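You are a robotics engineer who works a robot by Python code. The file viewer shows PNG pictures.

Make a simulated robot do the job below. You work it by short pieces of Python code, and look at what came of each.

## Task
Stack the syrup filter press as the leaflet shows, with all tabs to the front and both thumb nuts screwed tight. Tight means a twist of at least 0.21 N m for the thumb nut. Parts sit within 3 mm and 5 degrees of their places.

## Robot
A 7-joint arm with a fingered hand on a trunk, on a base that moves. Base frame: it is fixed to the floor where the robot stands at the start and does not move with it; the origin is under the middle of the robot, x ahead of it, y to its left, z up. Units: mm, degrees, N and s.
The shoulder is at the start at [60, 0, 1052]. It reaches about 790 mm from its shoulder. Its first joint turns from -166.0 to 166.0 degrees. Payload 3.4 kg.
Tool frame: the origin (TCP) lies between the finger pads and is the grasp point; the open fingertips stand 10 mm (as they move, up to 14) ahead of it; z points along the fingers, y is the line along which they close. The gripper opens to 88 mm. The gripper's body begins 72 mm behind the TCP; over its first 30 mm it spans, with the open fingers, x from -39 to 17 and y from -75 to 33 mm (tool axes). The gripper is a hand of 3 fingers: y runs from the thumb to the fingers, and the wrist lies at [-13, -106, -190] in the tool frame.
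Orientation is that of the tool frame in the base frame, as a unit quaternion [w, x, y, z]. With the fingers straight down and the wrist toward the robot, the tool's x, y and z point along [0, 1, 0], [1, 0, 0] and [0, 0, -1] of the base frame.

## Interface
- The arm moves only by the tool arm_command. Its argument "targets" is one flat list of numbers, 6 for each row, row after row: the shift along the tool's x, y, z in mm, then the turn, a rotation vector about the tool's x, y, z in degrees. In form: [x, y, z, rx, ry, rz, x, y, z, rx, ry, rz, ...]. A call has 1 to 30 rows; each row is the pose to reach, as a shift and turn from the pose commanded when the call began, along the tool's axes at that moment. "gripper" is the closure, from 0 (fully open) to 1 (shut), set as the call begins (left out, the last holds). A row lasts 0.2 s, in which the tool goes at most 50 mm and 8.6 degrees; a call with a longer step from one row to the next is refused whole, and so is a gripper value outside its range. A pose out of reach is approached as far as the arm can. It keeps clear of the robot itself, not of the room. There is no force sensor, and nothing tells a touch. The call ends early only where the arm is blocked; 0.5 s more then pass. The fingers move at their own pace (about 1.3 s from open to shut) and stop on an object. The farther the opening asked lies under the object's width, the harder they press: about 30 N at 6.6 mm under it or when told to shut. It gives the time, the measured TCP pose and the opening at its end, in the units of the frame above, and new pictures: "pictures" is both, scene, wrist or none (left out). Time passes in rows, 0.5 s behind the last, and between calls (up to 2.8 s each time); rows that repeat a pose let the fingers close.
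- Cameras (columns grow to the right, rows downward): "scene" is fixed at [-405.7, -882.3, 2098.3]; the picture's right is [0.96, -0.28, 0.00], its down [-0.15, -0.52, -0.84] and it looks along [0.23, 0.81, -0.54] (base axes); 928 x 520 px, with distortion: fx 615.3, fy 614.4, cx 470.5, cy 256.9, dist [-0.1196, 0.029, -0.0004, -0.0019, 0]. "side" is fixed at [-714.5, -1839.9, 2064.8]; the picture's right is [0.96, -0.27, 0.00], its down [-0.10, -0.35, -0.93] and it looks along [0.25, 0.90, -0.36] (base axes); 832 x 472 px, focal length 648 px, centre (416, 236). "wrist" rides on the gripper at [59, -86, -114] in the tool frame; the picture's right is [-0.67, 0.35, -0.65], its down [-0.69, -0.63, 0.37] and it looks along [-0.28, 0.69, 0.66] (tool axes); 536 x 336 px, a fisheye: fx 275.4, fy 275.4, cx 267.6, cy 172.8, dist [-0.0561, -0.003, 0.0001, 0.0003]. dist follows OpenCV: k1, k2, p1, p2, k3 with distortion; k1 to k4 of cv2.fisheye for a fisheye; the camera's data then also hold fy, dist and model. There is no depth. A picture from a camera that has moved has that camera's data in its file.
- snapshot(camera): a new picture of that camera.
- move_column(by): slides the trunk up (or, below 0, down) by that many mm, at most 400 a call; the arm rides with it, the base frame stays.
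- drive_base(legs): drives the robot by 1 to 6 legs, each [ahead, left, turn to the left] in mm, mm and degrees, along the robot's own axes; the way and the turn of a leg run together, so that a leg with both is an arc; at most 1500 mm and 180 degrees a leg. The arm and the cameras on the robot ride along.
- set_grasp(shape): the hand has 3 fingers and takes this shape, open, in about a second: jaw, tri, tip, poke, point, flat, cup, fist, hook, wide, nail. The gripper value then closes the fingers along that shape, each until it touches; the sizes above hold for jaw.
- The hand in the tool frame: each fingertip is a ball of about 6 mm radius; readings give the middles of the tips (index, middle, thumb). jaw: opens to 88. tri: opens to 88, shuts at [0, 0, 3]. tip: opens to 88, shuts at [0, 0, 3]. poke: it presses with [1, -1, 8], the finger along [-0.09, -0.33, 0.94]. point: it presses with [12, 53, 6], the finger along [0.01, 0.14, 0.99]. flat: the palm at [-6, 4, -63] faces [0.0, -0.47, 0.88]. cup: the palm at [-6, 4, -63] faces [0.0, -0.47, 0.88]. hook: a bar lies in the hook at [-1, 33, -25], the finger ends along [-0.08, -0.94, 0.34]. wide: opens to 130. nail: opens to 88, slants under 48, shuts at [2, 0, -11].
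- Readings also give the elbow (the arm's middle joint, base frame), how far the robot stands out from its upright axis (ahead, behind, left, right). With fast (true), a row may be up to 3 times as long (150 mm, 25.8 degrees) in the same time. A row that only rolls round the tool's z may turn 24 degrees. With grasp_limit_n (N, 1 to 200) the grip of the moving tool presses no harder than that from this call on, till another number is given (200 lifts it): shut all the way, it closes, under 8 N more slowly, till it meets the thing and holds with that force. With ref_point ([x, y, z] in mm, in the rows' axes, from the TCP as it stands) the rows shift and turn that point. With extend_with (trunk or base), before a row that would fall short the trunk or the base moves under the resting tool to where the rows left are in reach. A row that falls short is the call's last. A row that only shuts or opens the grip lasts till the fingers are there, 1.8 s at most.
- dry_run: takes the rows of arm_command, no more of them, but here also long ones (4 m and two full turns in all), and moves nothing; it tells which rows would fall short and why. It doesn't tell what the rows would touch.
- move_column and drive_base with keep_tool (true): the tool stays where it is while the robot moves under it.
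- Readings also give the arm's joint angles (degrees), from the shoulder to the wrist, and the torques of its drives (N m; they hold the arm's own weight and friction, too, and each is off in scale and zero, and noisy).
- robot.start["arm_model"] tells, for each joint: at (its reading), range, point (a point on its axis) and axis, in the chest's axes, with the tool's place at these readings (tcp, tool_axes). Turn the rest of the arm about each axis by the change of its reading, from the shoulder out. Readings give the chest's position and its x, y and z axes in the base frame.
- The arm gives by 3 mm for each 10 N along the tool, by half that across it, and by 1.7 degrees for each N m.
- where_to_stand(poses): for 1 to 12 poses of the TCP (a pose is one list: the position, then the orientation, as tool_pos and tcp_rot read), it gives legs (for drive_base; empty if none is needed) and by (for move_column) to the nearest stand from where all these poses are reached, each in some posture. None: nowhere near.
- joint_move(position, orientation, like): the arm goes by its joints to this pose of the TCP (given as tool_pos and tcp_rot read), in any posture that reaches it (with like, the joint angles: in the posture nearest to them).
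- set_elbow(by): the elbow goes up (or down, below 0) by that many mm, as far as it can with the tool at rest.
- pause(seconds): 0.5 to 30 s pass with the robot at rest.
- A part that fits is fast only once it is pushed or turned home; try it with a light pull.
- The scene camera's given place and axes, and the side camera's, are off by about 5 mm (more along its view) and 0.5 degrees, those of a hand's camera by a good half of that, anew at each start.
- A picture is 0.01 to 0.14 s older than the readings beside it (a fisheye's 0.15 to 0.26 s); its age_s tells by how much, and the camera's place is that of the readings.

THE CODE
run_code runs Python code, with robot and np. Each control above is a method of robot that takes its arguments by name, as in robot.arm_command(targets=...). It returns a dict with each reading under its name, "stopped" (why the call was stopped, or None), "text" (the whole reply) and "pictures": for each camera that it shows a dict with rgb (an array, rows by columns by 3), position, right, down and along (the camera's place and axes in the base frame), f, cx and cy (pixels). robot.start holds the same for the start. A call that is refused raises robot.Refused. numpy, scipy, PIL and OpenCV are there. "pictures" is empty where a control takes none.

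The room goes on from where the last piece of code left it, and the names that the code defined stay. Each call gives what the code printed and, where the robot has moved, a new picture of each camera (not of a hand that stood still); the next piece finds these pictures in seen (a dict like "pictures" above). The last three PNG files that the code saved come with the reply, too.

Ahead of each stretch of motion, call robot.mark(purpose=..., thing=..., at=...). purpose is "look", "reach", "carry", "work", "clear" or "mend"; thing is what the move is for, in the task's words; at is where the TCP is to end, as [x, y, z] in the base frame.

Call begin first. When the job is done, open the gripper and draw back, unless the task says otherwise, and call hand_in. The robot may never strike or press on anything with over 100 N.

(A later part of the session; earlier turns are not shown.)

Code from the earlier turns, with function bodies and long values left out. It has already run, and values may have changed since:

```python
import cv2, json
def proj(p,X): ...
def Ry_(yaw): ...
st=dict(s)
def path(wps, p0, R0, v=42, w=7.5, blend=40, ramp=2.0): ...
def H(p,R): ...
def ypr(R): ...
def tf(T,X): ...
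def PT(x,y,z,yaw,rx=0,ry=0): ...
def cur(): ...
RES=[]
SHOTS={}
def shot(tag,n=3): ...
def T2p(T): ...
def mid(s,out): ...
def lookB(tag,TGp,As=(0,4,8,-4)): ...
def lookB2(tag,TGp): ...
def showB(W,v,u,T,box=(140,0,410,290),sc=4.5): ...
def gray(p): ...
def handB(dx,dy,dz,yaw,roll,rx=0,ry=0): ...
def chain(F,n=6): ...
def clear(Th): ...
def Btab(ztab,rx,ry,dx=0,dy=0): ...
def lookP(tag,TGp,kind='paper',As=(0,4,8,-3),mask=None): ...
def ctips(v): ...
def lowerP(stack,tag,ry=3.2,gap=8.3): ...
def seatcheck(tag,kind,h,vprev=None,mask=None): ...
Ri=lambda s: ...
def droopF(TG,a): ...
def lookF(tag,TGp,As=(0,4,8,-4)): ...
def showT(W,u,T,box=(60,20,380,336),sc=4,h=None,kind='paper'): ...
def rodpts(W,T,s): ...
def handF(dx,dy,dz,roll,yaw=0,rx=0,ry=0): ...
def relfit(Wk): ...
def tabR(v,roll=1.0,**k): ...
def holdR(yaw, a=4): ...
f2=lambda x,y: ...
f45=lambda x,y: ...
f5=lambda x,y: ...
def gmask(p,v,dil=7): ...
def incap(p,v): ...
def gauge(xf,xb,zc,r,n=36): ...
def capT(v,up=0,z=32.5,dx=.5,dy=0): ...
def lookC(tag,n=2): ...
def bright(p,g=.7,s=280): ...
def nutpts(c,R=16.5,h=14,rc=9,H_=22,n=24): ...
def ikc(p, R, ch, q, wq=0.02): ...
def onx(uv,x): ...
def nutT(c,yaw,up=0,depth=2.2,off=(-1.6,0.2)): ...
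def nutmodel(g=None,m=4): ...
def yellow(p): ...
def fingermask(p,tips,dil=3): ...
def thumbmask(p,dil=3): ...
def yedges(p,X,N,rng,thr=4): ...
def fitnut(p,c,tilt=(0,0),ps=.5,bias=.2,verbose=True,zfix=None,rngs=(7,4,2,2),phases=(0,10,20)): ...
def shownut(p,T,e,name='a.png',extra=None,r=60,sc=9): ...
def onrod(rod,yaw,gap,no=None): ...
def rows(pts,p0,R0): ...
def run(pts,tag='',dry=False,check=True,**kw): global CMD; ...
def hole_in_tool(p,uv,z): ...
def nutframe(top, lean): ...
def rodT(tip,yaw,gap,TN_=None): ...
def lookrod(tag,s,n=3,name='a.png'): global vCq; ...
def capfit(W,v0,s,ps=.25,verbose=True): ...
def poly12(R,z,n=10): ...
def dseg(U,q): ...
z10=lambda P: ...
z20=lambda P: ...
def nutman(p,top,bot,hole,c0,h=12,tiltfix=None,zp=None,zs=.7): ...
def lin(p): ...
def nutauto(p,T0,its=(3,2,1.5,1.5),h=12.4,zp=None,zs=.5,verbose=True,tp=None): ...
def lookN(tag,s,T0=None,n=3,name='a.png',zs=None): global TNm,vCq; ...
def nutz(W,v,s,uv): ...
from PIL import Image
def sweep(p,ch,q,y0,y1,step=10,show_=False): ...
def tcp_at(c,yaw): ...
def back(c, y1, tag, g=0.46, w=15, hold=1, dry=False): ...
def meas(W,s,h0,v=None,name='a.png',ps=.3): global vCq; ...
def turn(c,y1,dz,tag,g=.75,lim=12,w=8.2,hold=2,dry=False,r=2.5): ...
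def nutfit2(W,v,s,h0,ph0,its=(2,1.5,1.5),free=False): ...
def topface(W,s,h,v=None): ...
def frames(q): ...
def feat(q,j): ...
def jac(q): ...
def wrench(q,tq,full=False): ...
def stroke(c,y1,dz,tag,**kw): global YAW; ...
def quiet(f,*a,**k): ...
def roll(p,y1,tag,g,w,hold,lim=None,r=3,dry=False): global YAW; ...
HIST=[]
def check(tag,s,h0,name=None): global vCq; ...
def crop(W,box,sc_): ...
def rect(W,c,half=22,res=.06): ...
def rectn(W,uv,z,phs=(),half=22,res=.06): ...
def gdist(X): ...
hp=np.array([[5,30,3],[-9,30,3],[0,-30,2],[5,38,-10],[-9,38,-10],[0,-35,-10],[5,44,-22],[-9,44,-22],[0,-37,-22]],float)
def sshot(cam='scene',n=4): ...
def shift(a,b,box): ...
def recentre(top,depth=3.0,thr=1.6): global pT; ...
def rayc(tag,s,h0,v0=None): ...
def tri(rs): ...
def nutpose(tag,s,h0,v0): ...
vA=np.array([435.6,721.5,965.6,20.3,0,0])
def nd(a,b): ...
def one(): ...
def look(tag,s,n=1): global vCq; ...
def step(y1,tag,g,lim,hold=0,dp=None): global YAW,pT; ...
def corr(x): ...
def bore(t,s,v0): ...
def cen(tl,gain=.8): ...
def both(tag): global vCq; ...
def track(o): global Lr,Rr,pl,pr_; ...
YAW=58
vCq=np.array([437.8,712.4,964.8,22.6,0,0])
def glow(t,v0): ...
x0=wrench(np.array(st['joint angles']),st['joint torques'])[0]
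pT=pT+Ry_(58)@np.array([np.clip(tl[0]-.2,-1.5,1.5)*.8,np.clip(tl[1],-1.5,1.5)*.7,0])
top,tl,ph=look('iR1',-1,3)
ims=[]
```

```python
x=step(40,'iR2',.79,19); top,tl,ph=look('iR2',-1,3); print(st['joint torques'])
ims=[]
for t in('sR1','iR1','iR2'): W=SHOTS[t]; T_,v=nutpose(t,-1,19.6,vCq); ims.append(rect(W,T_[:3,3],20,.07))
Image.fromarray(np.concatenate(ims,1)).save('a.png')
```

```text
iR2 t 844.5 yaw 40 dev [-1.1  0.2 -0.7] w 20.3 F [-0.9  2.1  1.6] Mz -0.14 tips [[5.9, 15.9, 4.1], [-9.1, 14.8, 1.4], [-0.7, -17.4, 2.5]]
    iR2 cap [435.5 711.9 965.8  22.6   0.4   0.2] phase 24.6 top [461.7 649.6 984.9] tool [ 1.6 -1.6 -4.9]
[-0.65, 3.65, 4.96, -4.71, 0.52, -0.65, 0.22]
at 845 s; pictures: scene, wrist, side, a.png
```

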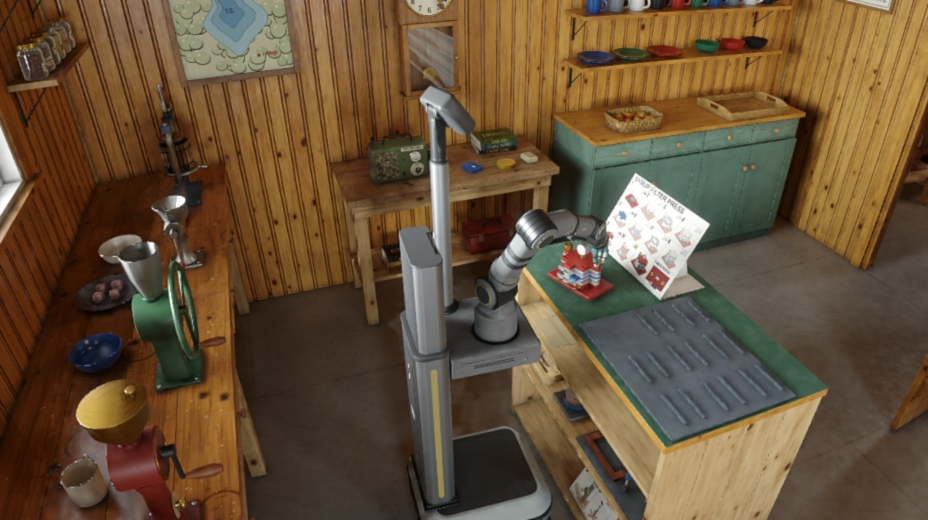

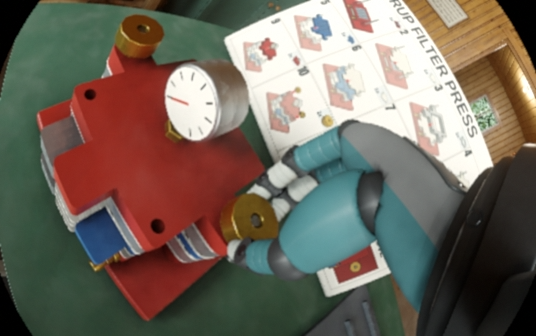

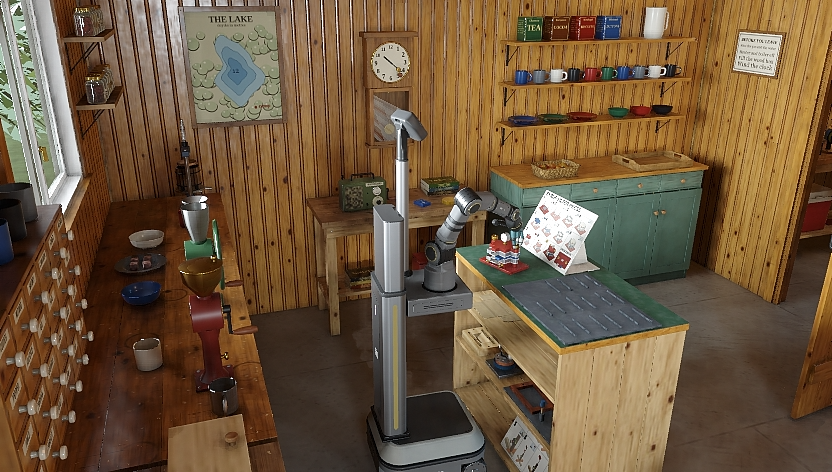

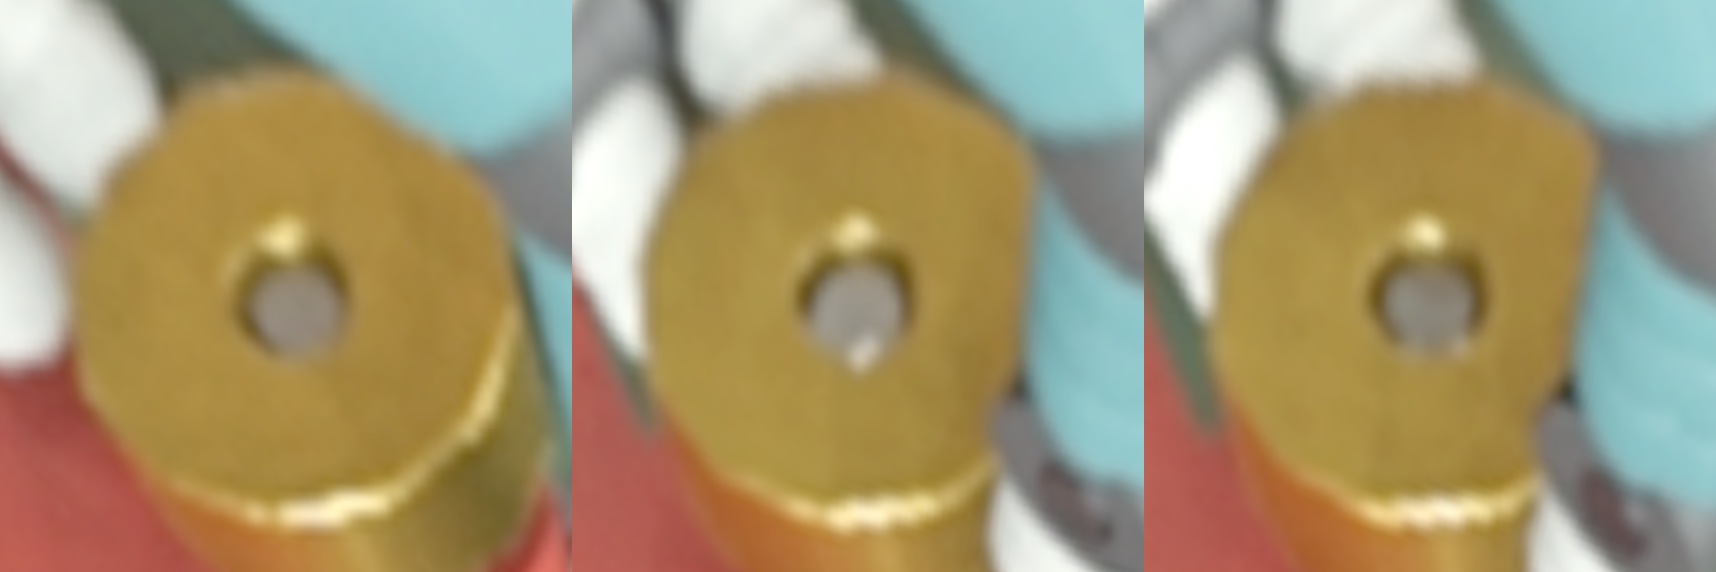

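```python
x=step(15,'iR3',.79,19); top,tl,ph=look('iR3',-1,1)
if abs((ph-20+15)%30-15)>4: x=step(-5,'iR4',.79,19); top,tl,ph=look('iR4',-1,1)
y0=YAW; p0_=cur()[0]; pLT=np.array([409.9,775.0,981.6]); robot.mark(purpose='mend',thing='thumb nut',at=[float(a) for a in pLT])
pts=[(p0_,Ry_(y0))]*2+path([(p0_+[0,-1,38],Ry_(y0)),(p0_+[-4,8,72],Ry_(y0+25))],*cur(),v=30,w=8,blend=15,ramp=1.2)
run(pts,'relR5',gripper=.48); shot('u0',1)
wps=[(pLT+[4,-14,74],Ry_(145)),(pLT+[0,0,30],Ry_(172)),(pLT,Ry_(172))]
pts=path(wps,*cur(),v=36,w=8.2,blend=20); Tc=PT(*vCq); print(len(pts),[round(float((gdist(tf(H(p,R),hp))-7).min())) for p,R in pts])
run(pts+[pts[-1]],'toL6'); YAW=172; pT=pLT.copy()
vCq=np.array([436.0,711.3,965.,22.7,0,0])-np.r_[RES[-1][1][:3]-[2.3,1.7,.2],0,0,0]
o=both('v0')
T_,v=nutpose('u0',-1,19.6,np.array([436.0,711.3,965.,22.7,0,0])); print('right at release',round((T2p(T_)[3]-v[3])%30,1))
```

```text
iR3 t 846.0 yaw 15 dev [-1.4 -4.4 -0.5] w 20.4 F [-1.7  6.3  2.2] Mz -0.19 tips [[5.0, 15.9, 3.3], [-7.6, 14.9, 1.9], [-3.9, -17.0, 2.0]]
    iR3 cap [434.9 714.7 966.1  22.2   0.4  -0.1] phase 26.5 top [460.4 652.5 985.2] tool [ 3.9 -2.7 -5.2]
iR4 t 847.2 yaw -5 dev [-1.2 -4.4 -0.3] w 19.5 F [-0.7  8.4  3.4] Mz -0.3 tips [[5.0, 15.9, 3.3], [-7.6, 14.9, 1.9], [-7.2, -15.9, 1.7]]
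    iR4 cap [435.  716.3 965.7  22.5   0.3  -0.5] phase 22.7 top [460.7 654.5 984.9] tool [ 4.7 -3.7 -4.9]
relR5 | t 850.8 cmd [ 459.96  657.44 1052.  ] [20.  0.  0.] dev [-1.3  0.5  0.7  0.2 -0.4 -0. ] w 45.8 q [-140.6, 7.2, -126.1, 114.0, 14.9, 33.7, -13.5] tq [0.22, 1.92, -0.81, -6.19, 0.08, -0.32, 0.01] 
22 [48, 42, 35, 30, 27, 25, 26, 28, 30, 31, 29, 28, 27, 27, 29, 32, 33, 28, 26, 28, 28, 28]
toL6 | t 857.0 cmd [409.9 775.  981.6] [172.   0.   0.] dev [-0.2 -0.2  0.6 -0.2 -0.2 -0.4] w 45.8 q [-40.6, 48.8, -21.3, 55.3, 35.1, 110.2, -147.7] tq [-0.41, -10.64, -1.31, -4.67, 0.2, 0.27, -0.02] 
v0 L 10.7 R 21.0 cap [437.  711.7 965.3  22.6   0.1   0.1] top [411.5 775.7 985. ]
right at release 21.2
at 857 s; pictures: scene, wrist, side
```

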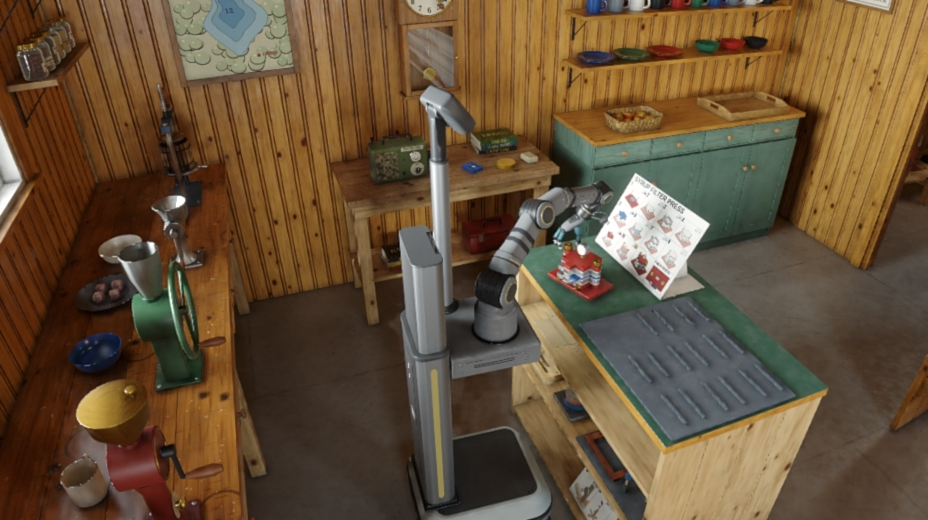

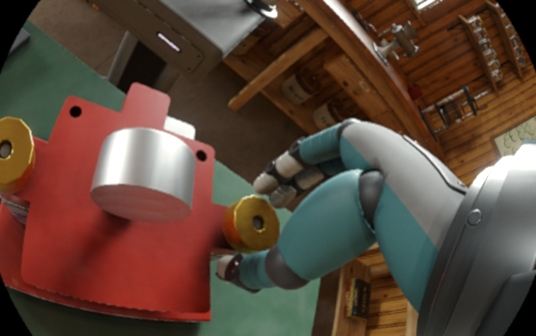

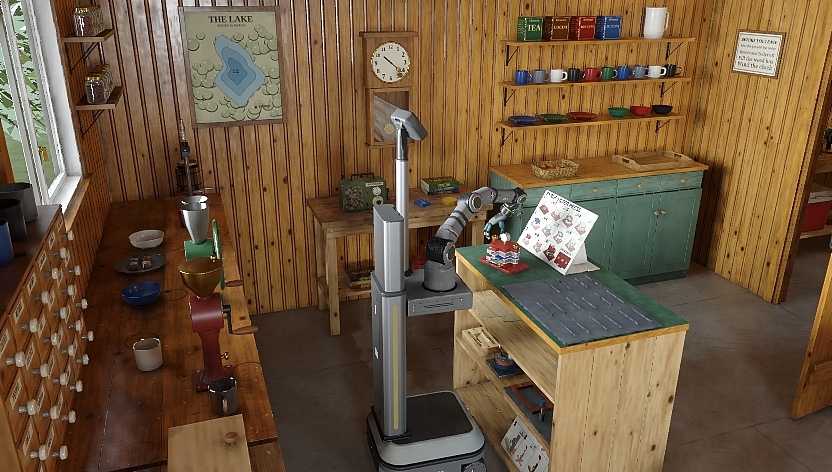

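```python
import inspect
Lr,Rr=11.,0.; pl,pr_=10.7,21.0
o=both('w0'); print(o); track(o); print(Lr,Rr,pl,pr_, YAW, pT)
```

```text
w0 L 15.7 R 13.3 cap [436.9 711.9 965.3  22.6   0.1   0. ] top [411.4 775.8 985.1]
[(np.float64(15.725904133557314), array([411.4 , 775.83, 985.06])), (np.float64(13.302091193915167), array([463.51, 649.71, 984.75]))]
      left back 16 right back -8
16.025904133557315 -7.697908806084833 15.725904133557314 13.302091193915167 172 [409.9 775.  981.6]
at 860 s; pictures: none, as the robot has not moved
```

```python
for i in range(3):
    o=both(f'w1{i}')
from PIL import Image
W=SHOTS['w12']; print(W.keys())
a=np.hstack([np.asarray(SHOTS[k]['rgb']) for k in('v0','w0')]); b=np.hstack([np.asarray(SHOTS[k]['rgb']) for k in('w10','w12')])
Image.fromarray(np.vstack([a,b]).astype(np.uint8)).resize((1608,1008),Image.LANCZOS).save('/tmp/w1.png')
```

```text
w10 L 16.2 R 23.3 cap [436.9 711.9 965.4  22.6   0.1   0. ] top [411.2 775.8 985.1]
w11 L 3.8 R 22.6 cap [436.8 711.8 965.3  22.7   0.1   0. ] top [411.3 775.8 985. ]
w12 L 15.2 R 25.1 cap [436.9 711.9 965.3  22.6   0.1   0. ] top [411.5 775.9 985. ]
dict_keys(['position', 'right', 'down', 'along', 'f', 'cx', 'cy', 'fy', 'dist', 'model', 'age_s', 'rgb', 'T', 'tips', 'lab', 'lin'])
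at 866 s; pictures: w1.png
```

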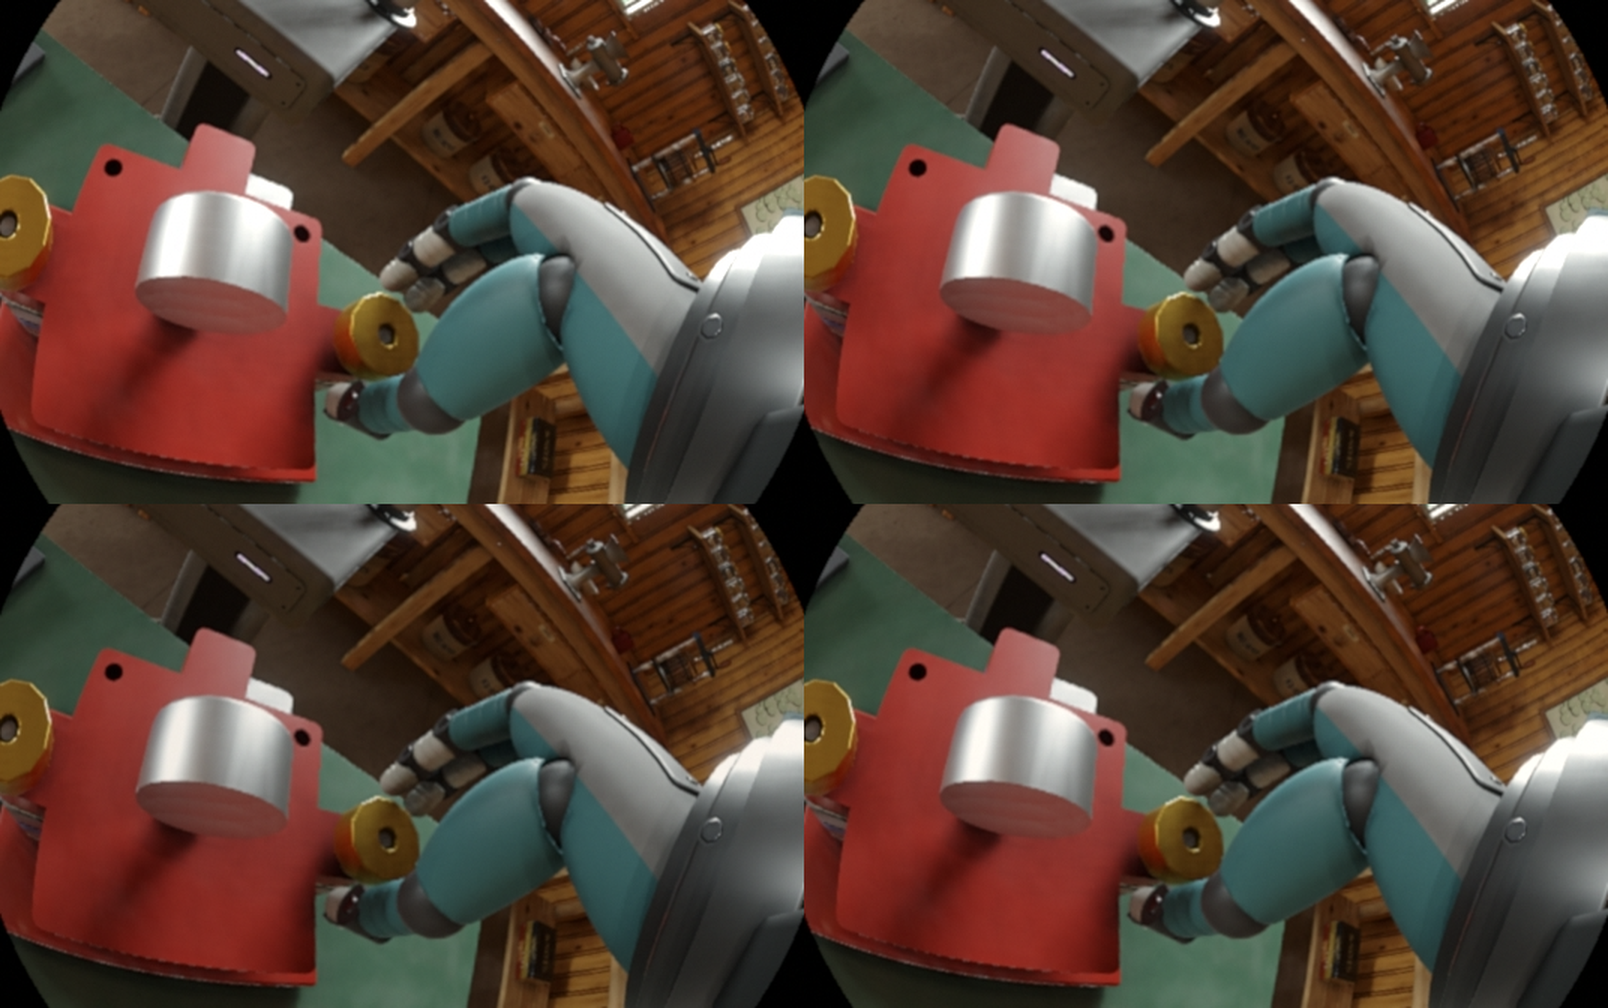

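```python
W=shot('w2',2)
tags=['v0','w0','w10','w11','w12','w2']
def cr(k,x0,y0,w,h,s=5):
    a=np.asarray(SHOTS[k]['rgb'])[y0:y0+h,x0:x0+w].astype(float); a=np.clip(255*(a/255)**.8,0,255).astype(np.uint8)
    return np.asarray(Image.fromarray(a).resize((w*s,h*s),Image.BICUBIC))
r1=np.hstack([cr(k,218,188,66,70,4) for k in tags]); r2=np.hstack([cr(k,0,112,66,90,4) for k in tags])
Image.fromarray(np.vstack([r1,r2])).save('/tmp/w2.png')
for s in (1,-1):
    T_,v=nutpose('w2',s,19.6,vCq); print(s,(T2p(T_)[3]-v[3])%30,T_[:3,3].round(1))
```

```text
1 17.017468248184283 [411.3 775.9 985. ]
-1 25.036131807758586 [463.5 649.8 984.8]
at 866 s; pictures: w2.png
```

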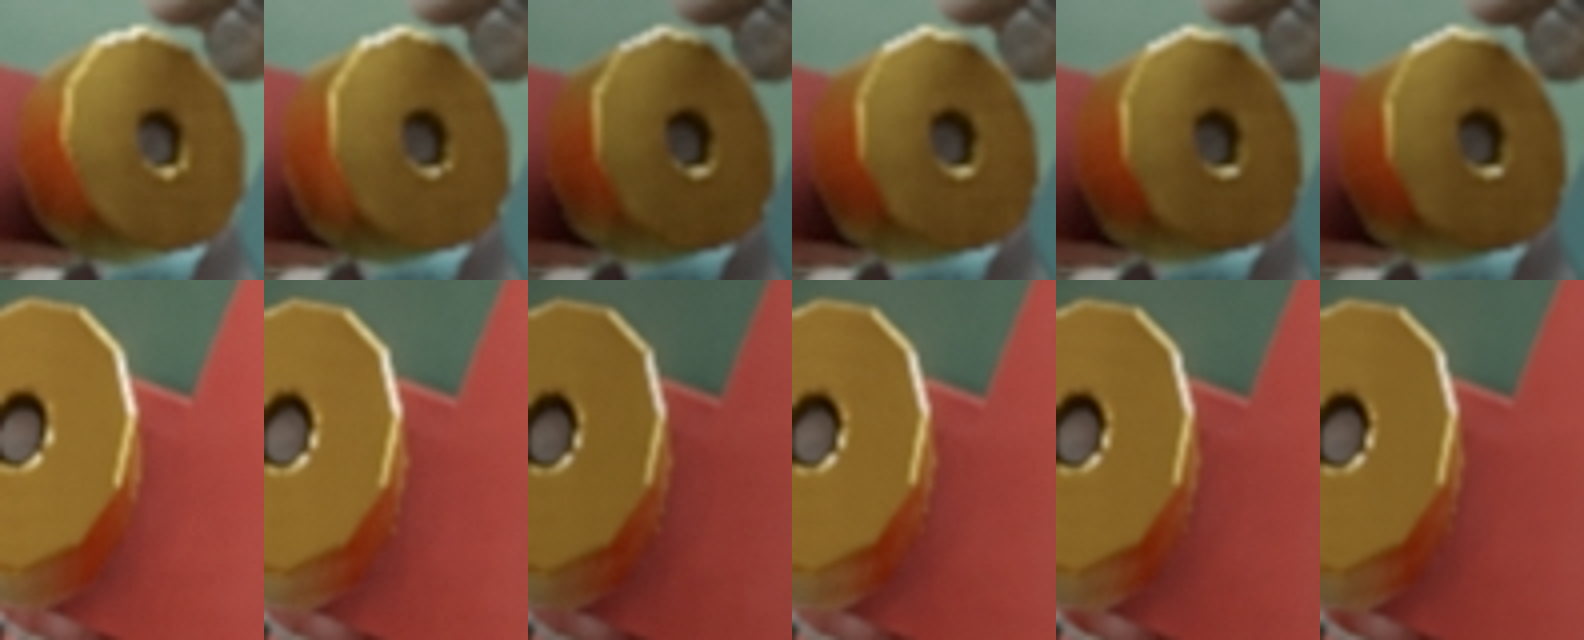

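```python
def both3(tag,n=3):
    global vCq
    W=shot(tag,n); out=[]
    for s in(1,-1):
        T_,v=nutpose(tag,s,19.6,vCq); out.append(((T2p(T_)[3]-v[3])%30,T_[:3,3]))
    print(tag,'L',round(out[0][0],1),'R',round(out[1][0],1),'cap',v.round(1),'top',out[0][1].round(1),out[1][1].round(1)); return out
o=both3('w3')
r=robot.pause(seconds=4); print(r['clock'])
o=both3('w4')
tags=['w2','w3','w4']
r1=np.hstack([cr(k,218,188,66,70,5) for k in tags]); r2=np.hstack([cr(k,0,112,66,90,5) for k in tags])
Image.fromarray(np.vstack([r1,r2])).save('/tmp/w2.png')
Image.fromarray(nd(SHOTS['w3'],SHOTS['w4'])).resize((1072,672)).save('/tmp/w3.png')
```

```text
w3 L 15.9 R 24.2 cap [436.9 711.9 965.4  22.6   0.1   0. ] top [411.5 775.9 985.1] [463.4 649.9 984.8]
870.0
w4 L 16.7 R 23.8 cap [436.8 711.8 965.3  22.6   0.1   0. ] top [411.3 775.8 985. ] [463.6 649.8 984.8]
at 870 s; pictures: scene, wrist, side, w2.png, w3.png
```

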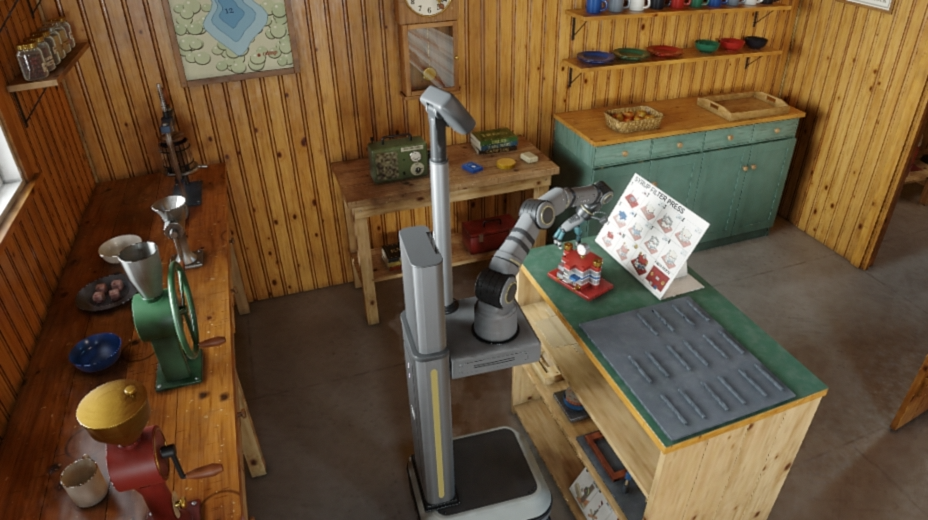

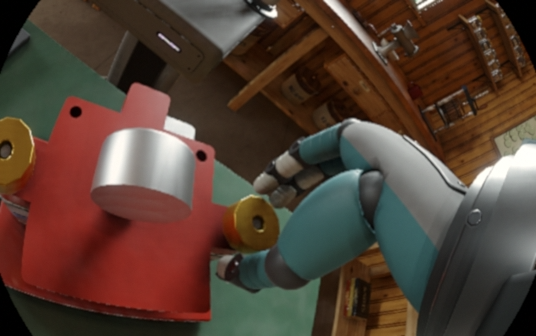

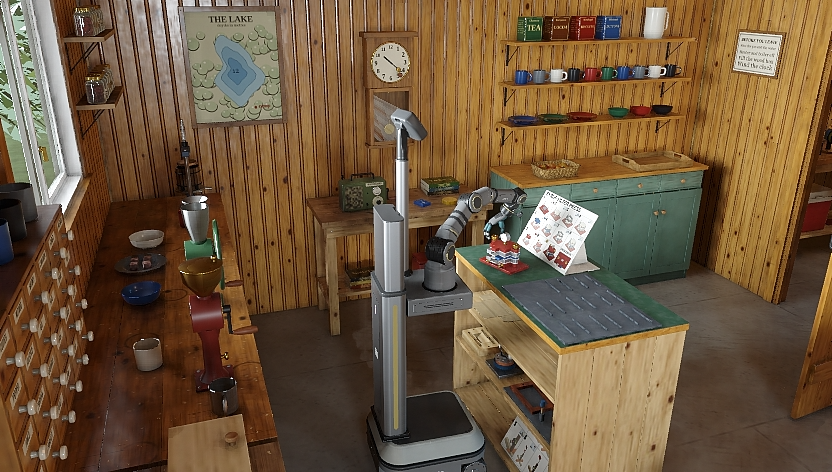

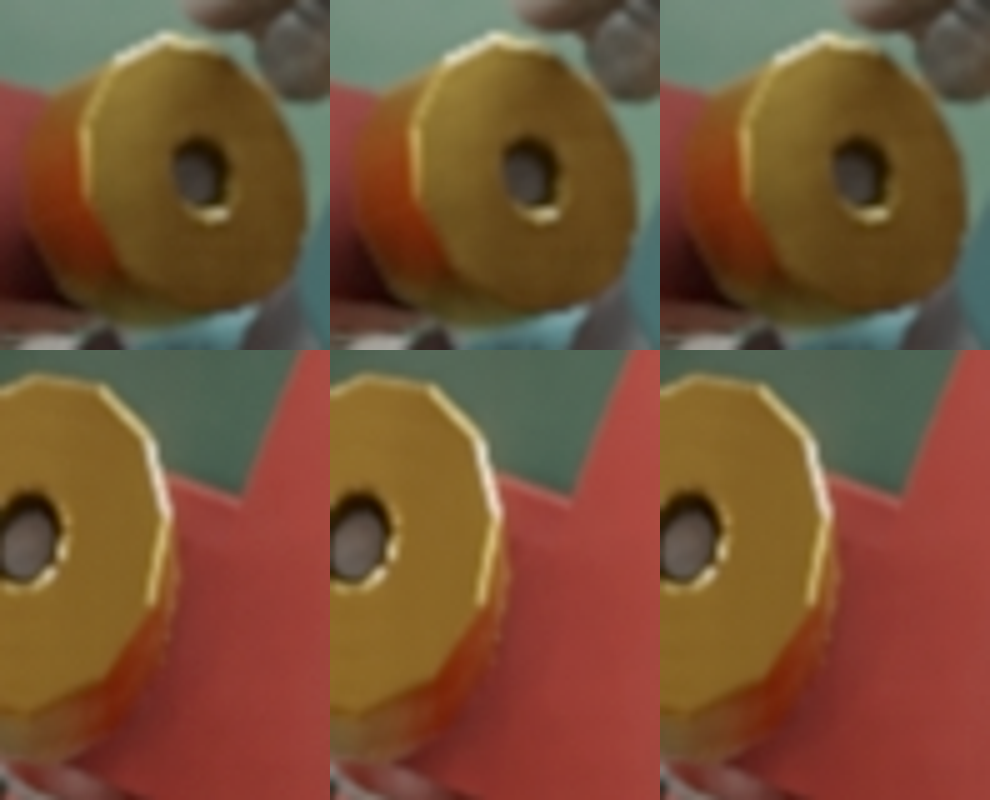

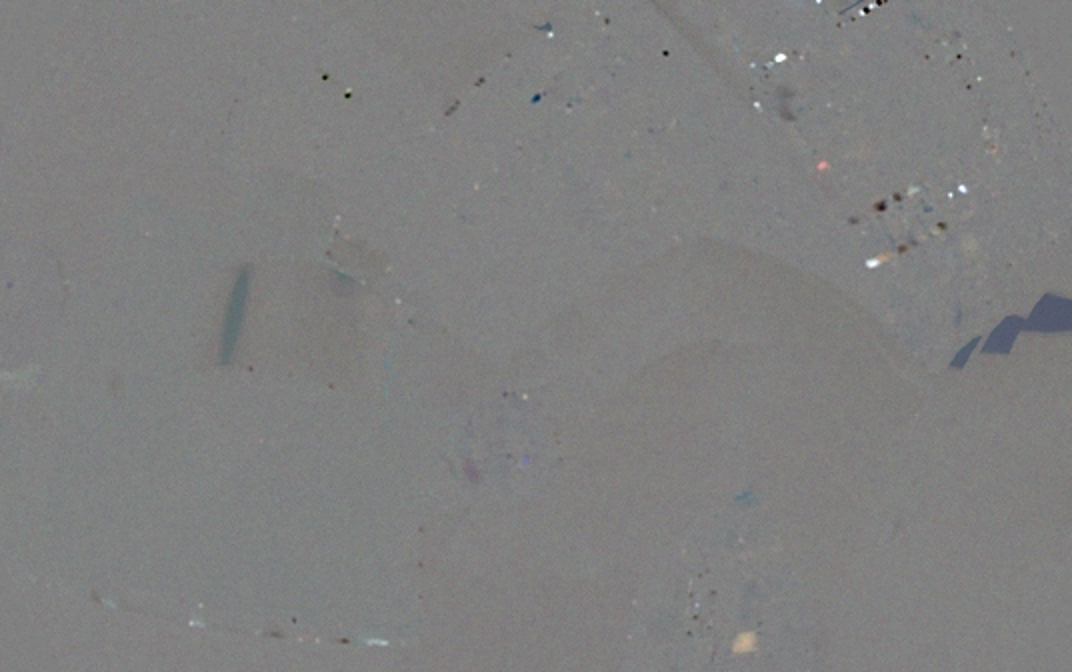

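```python
W=shot('w5',12)
T5,v5=nutpose('w5',1,19.6,vCq); print((T2p(T5)[3]-v5[3])%30)
print(list(SHOTS)[-90:])
print(len(RES)); 
for r_ in RES[-45:]: print(r_[0], [np.round(x,1) if not isinstance(x,(str,dict)) else '' for x in r_[1:2]], len(r_))
a=np.asarray(W['rgb'])[188:258,218:284].astype(float)
import cv2
g=a[...,:2].mean(2); hp_=np.log(g+5)-cv2.GaussianBlur(np.log(g+5),(0,0),3)
im=np.clip(128+hp_*1500,0,255).astype(np.uint8)
Image.fromarray(np.hstack([cv2.resize(np.dstack([im]*3),None,fx=10,fy=10,interpolation=cv2.INTER_CUBIC),cv2.resize(np.clip(a*1.6,0,255).astype(np.uint8),None,fx=10,fy=10,interpolation=cv2.INTER_CUBIC)])).save('/tmp/w5.png')
```

```text
17.786834896931005
['tR19', 'end', 'end2', 'end3', 'end4', 'end5', 'end6', 's0', 's1', 's2', 's3', 's4', 's5', 's6', 's7', 's8', 's9', 'end7', 'mL0', 'mL1', 'mL2', 'mL3', 'mL5', 'mL6', 'mL7', 'mL8', 'mL9', 'mL10', 'mL11', 'mL12', 'fL1', 'fL2', 'mR0', 'fR1', 'fR2', 'fR3', 'fR4', 'fR5', 'mR1', 'mR1b', 'mR1c', 'mR2', 'mR3', 'mR4', 'nL0', 'nL1', 'nL2', 'nL3', 'gL1', 'nR0', 'nR0b', 'gR1', 'gR2', 'h0', 'h1', 'oL0', 'oL1', 'oL2', 'k0', 'k1', 'k2', 'p0', 'p1', 'p2', 'q0', 'q1', 'hL1', 'hL2', 'r0', 'r1', 'hL3', 'sR0', 'sR00', 'sR01', 'sR02', 'sR1', 'iR1', 'iR2', 'iR3', 'iR4', 'u0', 'v0', 'w0', 'w10', 'w11', 'w12', 'w2', 'w3', 'w4', 'w5']
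275
centre [array([ 3.2,  0.6, -1.4,  0. , -0.1, -0.2])] 2
mL1 [array([-0.2,  0.9, -1.3, -0.1,  0.1, -0.2])] 2
mL2 [array([ 0.3,  0.5, -1.1,  0. ,  0.2, -0.4])] 2
mL3 [array([ 0.5,  1.6, -0.6,  0. ,  0. , -0.2])] 2
mL4 [array([ 1.1,  1.5,  0.2,  0.2, -0.1, -0.2])] 2
mL5 [array([ 1.1, -0. ,  0.3,  0.2, -0.1, -0.3])] 2
backL10 [array([ 1.5, -0.4, -0.9,  0.2, -0.1, -0.2])] 2
turnL11 [array([-0.1,  0.7,  1.5, -0.1,  0.1, -0. ])] 2
backL12 [array([ 1.6,  0.6, -1. ,  0.2, -0.3, -0.3])] 2
fL1 [array([-2. ,  1.5,  0.2,  0.1, -0. ,  0.4])] 2
fL2 [array([-2.2,  4.8, -0.1, -0.1,  0.1,  0.5])] 2
toR2 [array([-2.7,  1.4,  2.1,  0. , -0.3, -0.3])] 2
fR1 [array([-1.8,  2.3,  1.5, -0.1,  0.2, -0.2])] 2
fR2 [array([-1. ,  3. ,  1. ,  0. ,  0. ,  0.2])] 2
fR3 [array([ 0.7,  2.5,  0.2,  0.3, -0.2,  0.4])] 2
fR4 [array([ 0.7,  4.7, -0.1,  0.3, -0.5,  0. ])] 2
fR5 [array([ 0.7,  4.2,  1.9,  0.5, -0.6,  0.5])] 2
backR12 [array([-0.4, -0.4,  0.2, -0.2, -0.2, -0.3])] 2
turnR13 [array([ 1.2,  0. , -0.4, -0.1, -0.1, -0.2])] 2
backR13 [array([-0.1,  0.5,  0.3,  0.2, -0.3, -0.1])] 2
toL3 [array([ 2.1,  0. , -0.5,  0.1,  0.1, -0.4])] 2
turnL13 [array([ 2.8,  6.6, -1. ,  0.7, -0.2,  0.4])] 2
backL13 [array([ 1.8,  0.5,  0.3, -0. , -0.2, -0. ])] 2
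gL1 [array([-2.1,  3. , -0.6,  0. ,  0. ,  0.5])] 2
toR3 [array([-0.2, -0.1, -0.5,  0.3, -0.2, -0.2])] 2
gR1 [array([-0.4,  1. , -0.8,  0.1, -0. ,  0.1])] 2
gR2 [array([-0.2,  0.7, -0.5, -0.2, -0. ,  0.1])] 2
relR3 [array([-0.5, -1.5, -0.8, -0.1, -0.2, -0.5])] 2
toL4 [array([ 0. ,  0.1, -0.2, -0. , -0.2, -0.3])] 2
turnL14 [array([ 0.2, -3. ,  0.5, -0.2, -0.1, -0.2])] 2
relL4 [array([ 2.3,  1.1, -1.7,  0.2, -0.1, -0.2])] 2
toL5 [array([ 2.3,  1.7,  0.2, -0.3,  0. , -0.2])] 2
turnL15 [array([ 0.3, -2.3, -1.1, -0.1,  0.1, -0.3])] 2
hL1 [array([ 0.7,  0.2, -0.8, -0.1, -0.1,  0. ])] 2
hL2 [array([ 1.4, -2.3,  0.5, -0.1, -0.2,  0.1])] 2
relL5 [array([ 2.2,  0. ,  0. , -0.1, -0.2, -0.1])] 2
hL3 [array([ 0.3,  1.2,  0.2,  0. , -0.3,  0.2])] 2
toR4 [array([-2.7, -2.9, -3.1,  0.2, -0.3, -0.3])] 2
centre [array([-0.9,  0. , -0.9,  0.2, -0.2, -0.5])] 2
iR1 [array([-1.3,  0.2, -1.7,  0.1, -0.2, -0.1])] 2
iR2 [array([-1.1,  0.2, -0.7,  0.1, -0.2, -0.3])] 2
iR3 [array([-1.4, -4.4, -0.5,  0. , -0.2, -0.4])] 2
iR4 [array([-1.2, -4.4, -0.3, -0.2,  0.1, -0.1])] 2
relR5 [array([-1.3,  0.5,  0.7,  0.2, -0.4, -0. ])] 2
toL6 [array([-0.2, -0.2,  0.6, -0.2, -0.2, -0.4])] 2
at 870 s; pictures: w5.png
```

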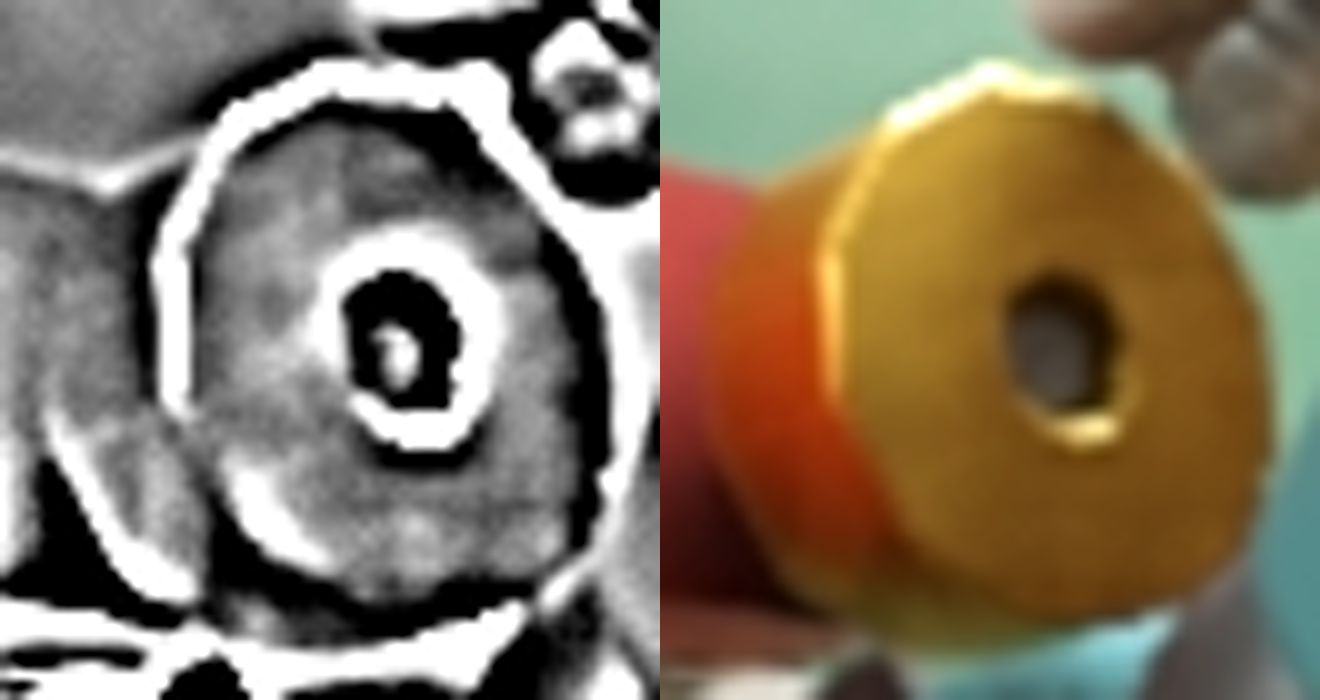

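```python
tags=['r1','hL3','sR0','sR00','sR01','sR02','sR1','iR1','iR2','iR3','iR4','u0']
ims=[]
for k in tags:
    W=SHOTS[k]; u=proj(W,np.array([[411.3,775.8,985.]]))[0]
    x0,y0=int(u[0])-30,int(u[1])-30
    a=np.pad(np.asarray(W['rgb']),((100,100),(100,100),(0,0)))[max(y0+100,0):y0+160,max(x0+100,0):x0+160]
    if a.shape[:2]!=(60,60): a=np.zeros((60,60,3),np.uint8)
    a=cv2.resize(np.clip(255*(a/255.)**.8,0,255).astype(np.uint8),None,fx=4,fy=4,interpolation=cv2.INTER_CUBIC).copy()
    cv2.putText(a,k,(4,16),0,.6,(255,255,255),2); ims.append(a); print(k,u.round(),W['T'][:3,3].round(),W.get('age_s'))
Image.fromarray(np.vstack([np.hstack(ims[:6]),np.hstack(ims[6:])])).save('/tmp/w6.png')
Image.fromarray(np.vstack([np.hstack([SHOTS[k]['rgb'] for k in ('sR0','sR1')]),np.hstack([SHOTS[k]['rgb'] for k in ('iR4','u0')])])).save('/tmp/w7.png')
```

```text
r1 [260. 218.] [410. 775. 981.] 0.161
hL3 [260. 216.] [409. 775. 982.] 0.154
sR0 [199.  31.] [462. 648. 980.] 0.168
sR00 [199.  31.] [462. 648. 980.] 0.168
sR01 [199.  31.] [462. 648. 980.] 0.168
sR02 [199.  31.] [462. 648. 980.] 0.168
sR1 [196.  31.] [464. 650. 980.] 0.157
iR1 [156.  27.] [464. 649. 980.] 0.184
iR2 [144.  28.] [464. 649. 980.] 0.159
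iR3 [65. 60.] [464. 649. 980.] 0.173
iR4 [  9. 129.] [464. 649. 980.] 0.162
u0 [ 74. 127.] [ 460.  657. 1052.] 0.154
at 870 s; pictures: w6.png, w7.png
```

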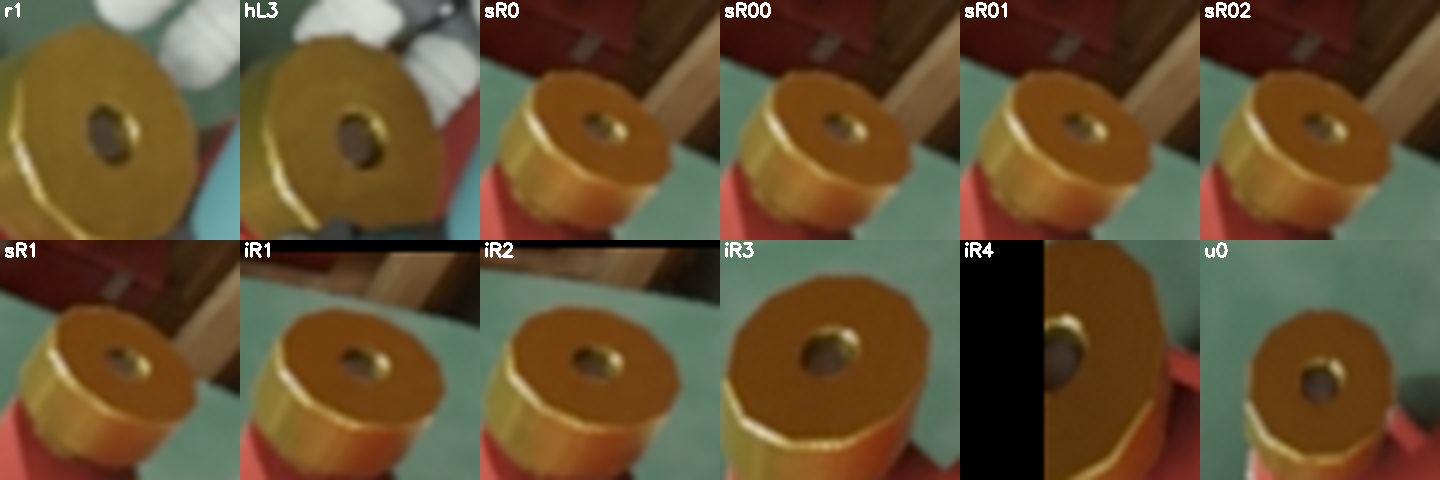

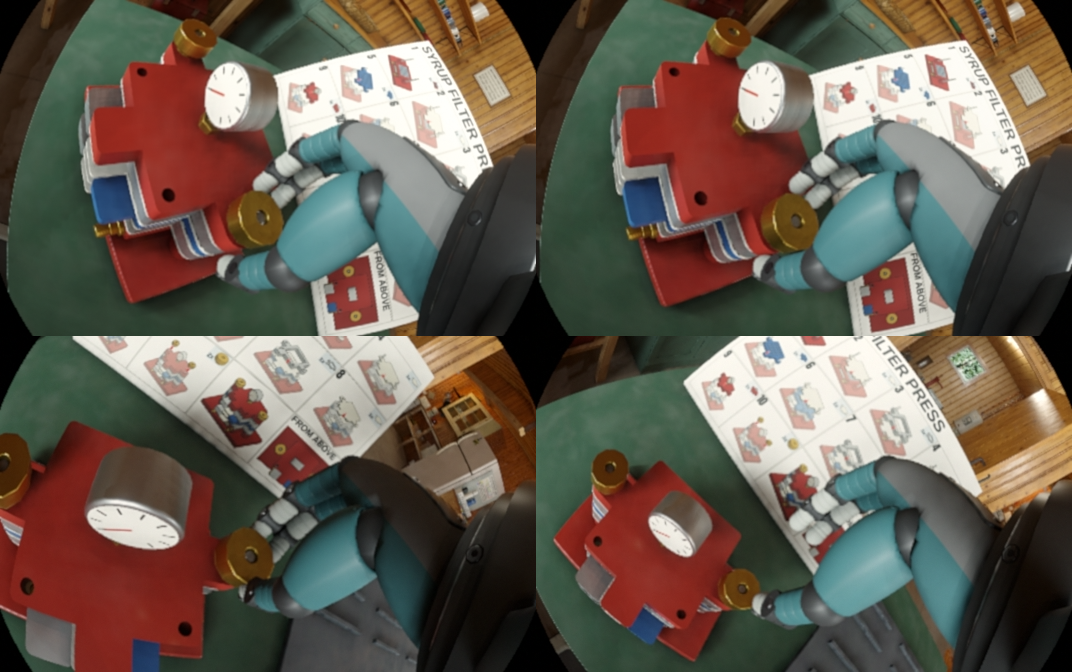

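```python
for k in ['r1','hL3','sR0','sR00','sR01','sR02','sR1','iR1','iR2','iR3','iR4','u0','v0','w0','w10','w12']:
    s_=''
    for s in (1,-1):
        try:
            T_,v=nutpose(k,s,19.6,vCq); s_+=f'  {"L" if s>0 else "R"} {(T2p(T_)[3]-v[3])%30:5.1f} cap {v[:4].round(1)}'
        except Exception as e: s_+='  err'
    print(k,s_)
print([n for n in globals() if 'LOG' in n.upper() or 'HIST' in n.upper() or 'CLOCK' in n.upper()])
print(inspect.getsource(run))
```

```text
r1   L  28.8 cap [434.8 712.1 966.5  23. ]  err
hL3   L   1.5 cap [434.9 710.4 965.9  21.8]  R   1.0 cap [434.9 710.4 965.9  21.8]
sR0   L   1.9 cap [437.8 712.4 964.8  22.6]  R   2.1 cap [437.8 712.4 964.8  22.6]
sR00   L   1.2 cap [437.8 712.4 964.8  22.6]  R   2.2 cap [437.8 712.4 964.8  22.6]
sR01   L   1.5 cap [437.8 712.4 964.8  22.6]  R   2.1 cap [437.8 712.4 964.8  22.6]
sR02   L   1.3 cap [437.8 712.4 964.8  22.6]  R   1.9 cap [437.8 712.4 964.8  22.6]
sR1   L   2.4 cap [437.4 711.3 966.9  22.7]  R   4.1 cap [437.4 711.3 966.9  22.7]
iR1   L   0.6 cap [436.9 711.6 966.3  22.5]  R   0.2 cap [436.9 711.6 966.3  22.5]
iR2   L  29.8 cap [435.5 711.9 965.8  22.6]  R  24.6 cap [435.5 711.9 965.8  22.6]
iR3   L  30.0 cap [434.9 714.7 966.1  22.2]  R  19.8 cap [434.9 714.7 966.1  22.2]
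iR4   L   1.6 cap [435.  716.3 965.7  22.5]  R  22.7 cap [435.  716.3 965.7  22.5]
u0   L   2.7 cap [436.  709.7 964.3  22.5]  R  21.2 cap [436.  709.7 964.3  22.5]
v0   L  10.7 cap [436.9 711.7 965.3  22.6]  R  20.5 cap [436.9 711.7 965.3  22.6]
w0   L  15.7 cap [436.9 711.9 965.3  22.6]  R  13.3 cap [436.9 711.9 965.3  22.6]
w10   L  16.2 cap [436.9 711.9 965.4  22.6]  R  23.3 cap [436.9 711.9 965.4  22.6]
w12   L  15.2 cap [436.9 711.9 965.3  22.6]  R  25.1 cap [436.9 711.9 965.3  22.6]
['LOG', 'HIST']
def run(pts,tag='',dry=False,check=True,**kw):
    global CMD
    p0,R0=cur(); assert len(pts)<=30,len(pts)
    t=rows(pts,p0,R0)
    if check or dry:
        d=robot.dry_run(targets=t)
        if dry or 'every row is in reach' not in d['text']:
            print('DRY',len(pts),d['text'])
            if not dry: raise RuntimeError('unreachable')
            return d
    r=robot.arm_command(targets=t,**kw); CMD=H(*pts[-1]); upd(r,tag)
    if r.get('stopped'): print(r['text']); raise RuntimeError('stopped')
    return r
at 870 s; pictures: none, as the robot has not moved
```

```python
pT=np.array([410.9,775.5,981.2])
robot.mark(purpose="mend", thing="thumb nut", at=[float(x) for x in pT])
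x=roll(pT,105,'turnL16',.75,10,3,12,r=2)
top,tl,ph=look('x0',1)
print(st['clock'])
for i in range(2):
    r=robot.snapshot(camera='wrist'); print(r.get('clock'))
```

```text
turnL16 t 872.7 dev [ 1.6  0.  -0.4  0.  -0.1 -0.2] w 22.6 F [-1.7 -0.1 -1. ] Mz -0.08 J7 0.12 q [ -44.   25.  -27.   95.   52.   70. -107.]
    x0 cap [436.1 711.5 966.   22.2   0.    0.1] phase 1.5 top [410.2 774.8 985.6] tool [ 0.9 -0.5 -4.4]
872.7
None
None
at 875 s; pictures: scene, wrist, side
```

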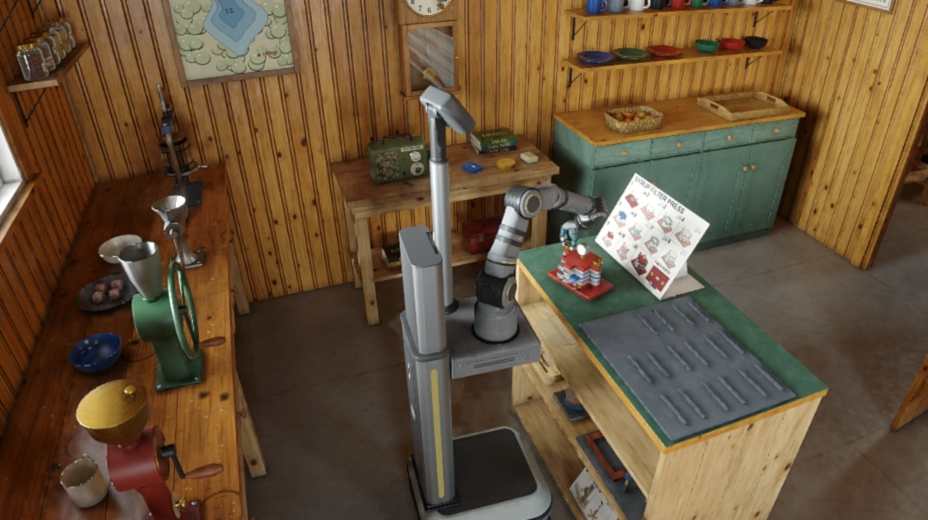

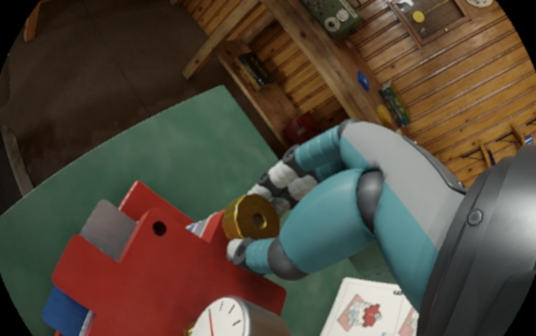

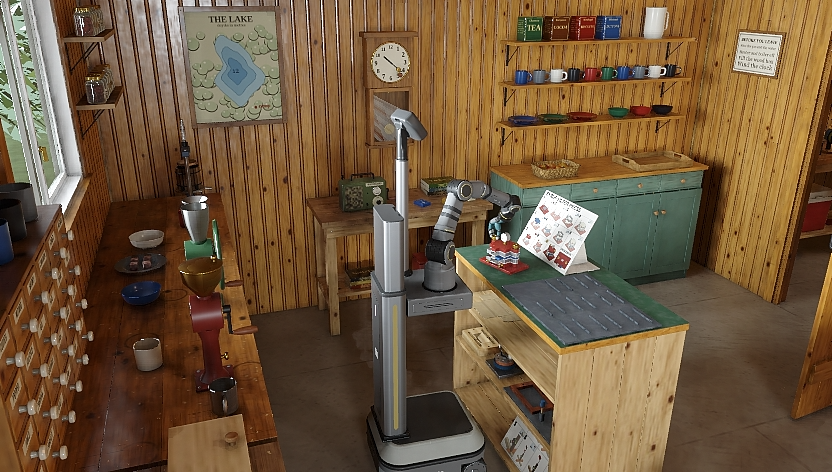

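```python
top,tl,ph=look('x1',1,3)
print(st['fingertips'], st['grip_width'])
Image.fromarray(np.vstack([np.hstack([cv2.resize(SHOTS[k]['rgb'][150:290,190:330],None,fx=4,fy=4,interpolation=cv2.INTER_CUBIC) for k in('x0','x1')]+[cv2.resize(nd(SHOTS['x0'],SHOTS['x1'])[150:290,190:330],None,fx=4,fy=4)])])).save('/tmp/x1.png')
print(HIST[-12:] if isinstance(HIST,list) else type(HIST))
```

```text
x1 cap [436.5 711.4 966.3  22.5   0.1   0.1] phase 2.5 top [410.9 774.7 985.9] tool [ 0.2 -0.8 -4.7]
[[4.8, 15.5, 2.3], [-8.9, 16.4, 2.3], [-2.2, -14.8, 0.9]] 22.6
[('bR9', np.float64(19.663852698872283), array([459.16, 657.4 , 984.83])), ('bR10', np.float64(19.784207246031162), array([458.24, 656.81, 985.23])), ('bL1', np.float64(23.097492899040763), array([412.74, 786.41, 989.14])), ('bL2', np.float64(22.47037269300446), array([410.77, 782.88, 989.95])), ('bL3', np.float64(21.421485610114907), array([410.55, 780.05, 988.47])), ('bL4', np.float64(21.623508742880357), array([411.11, 780.22, 987.72])), ('bL5', np.float64(20.117638719371143), array([411.04, 779.52, 987.22])), ('bL6', np.float64(19.838690625500043), array([410.33, 777.32, 986.08])), ('bL7', np.float64(20.193641519170935), array([410.27, 774.14, 985.63])), ('bL8', np.float64(20.224862804815253), array([410.79, 774.4 , 985.22])), ('bL9', np.float64(19.981721906745104), array([411.43, 774.52, 985.38])), ('bR11', np.float64(19.187786343650682), array([462.68, 647.45, 981.77]))]
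at 875 s; pictures: x1.png
```

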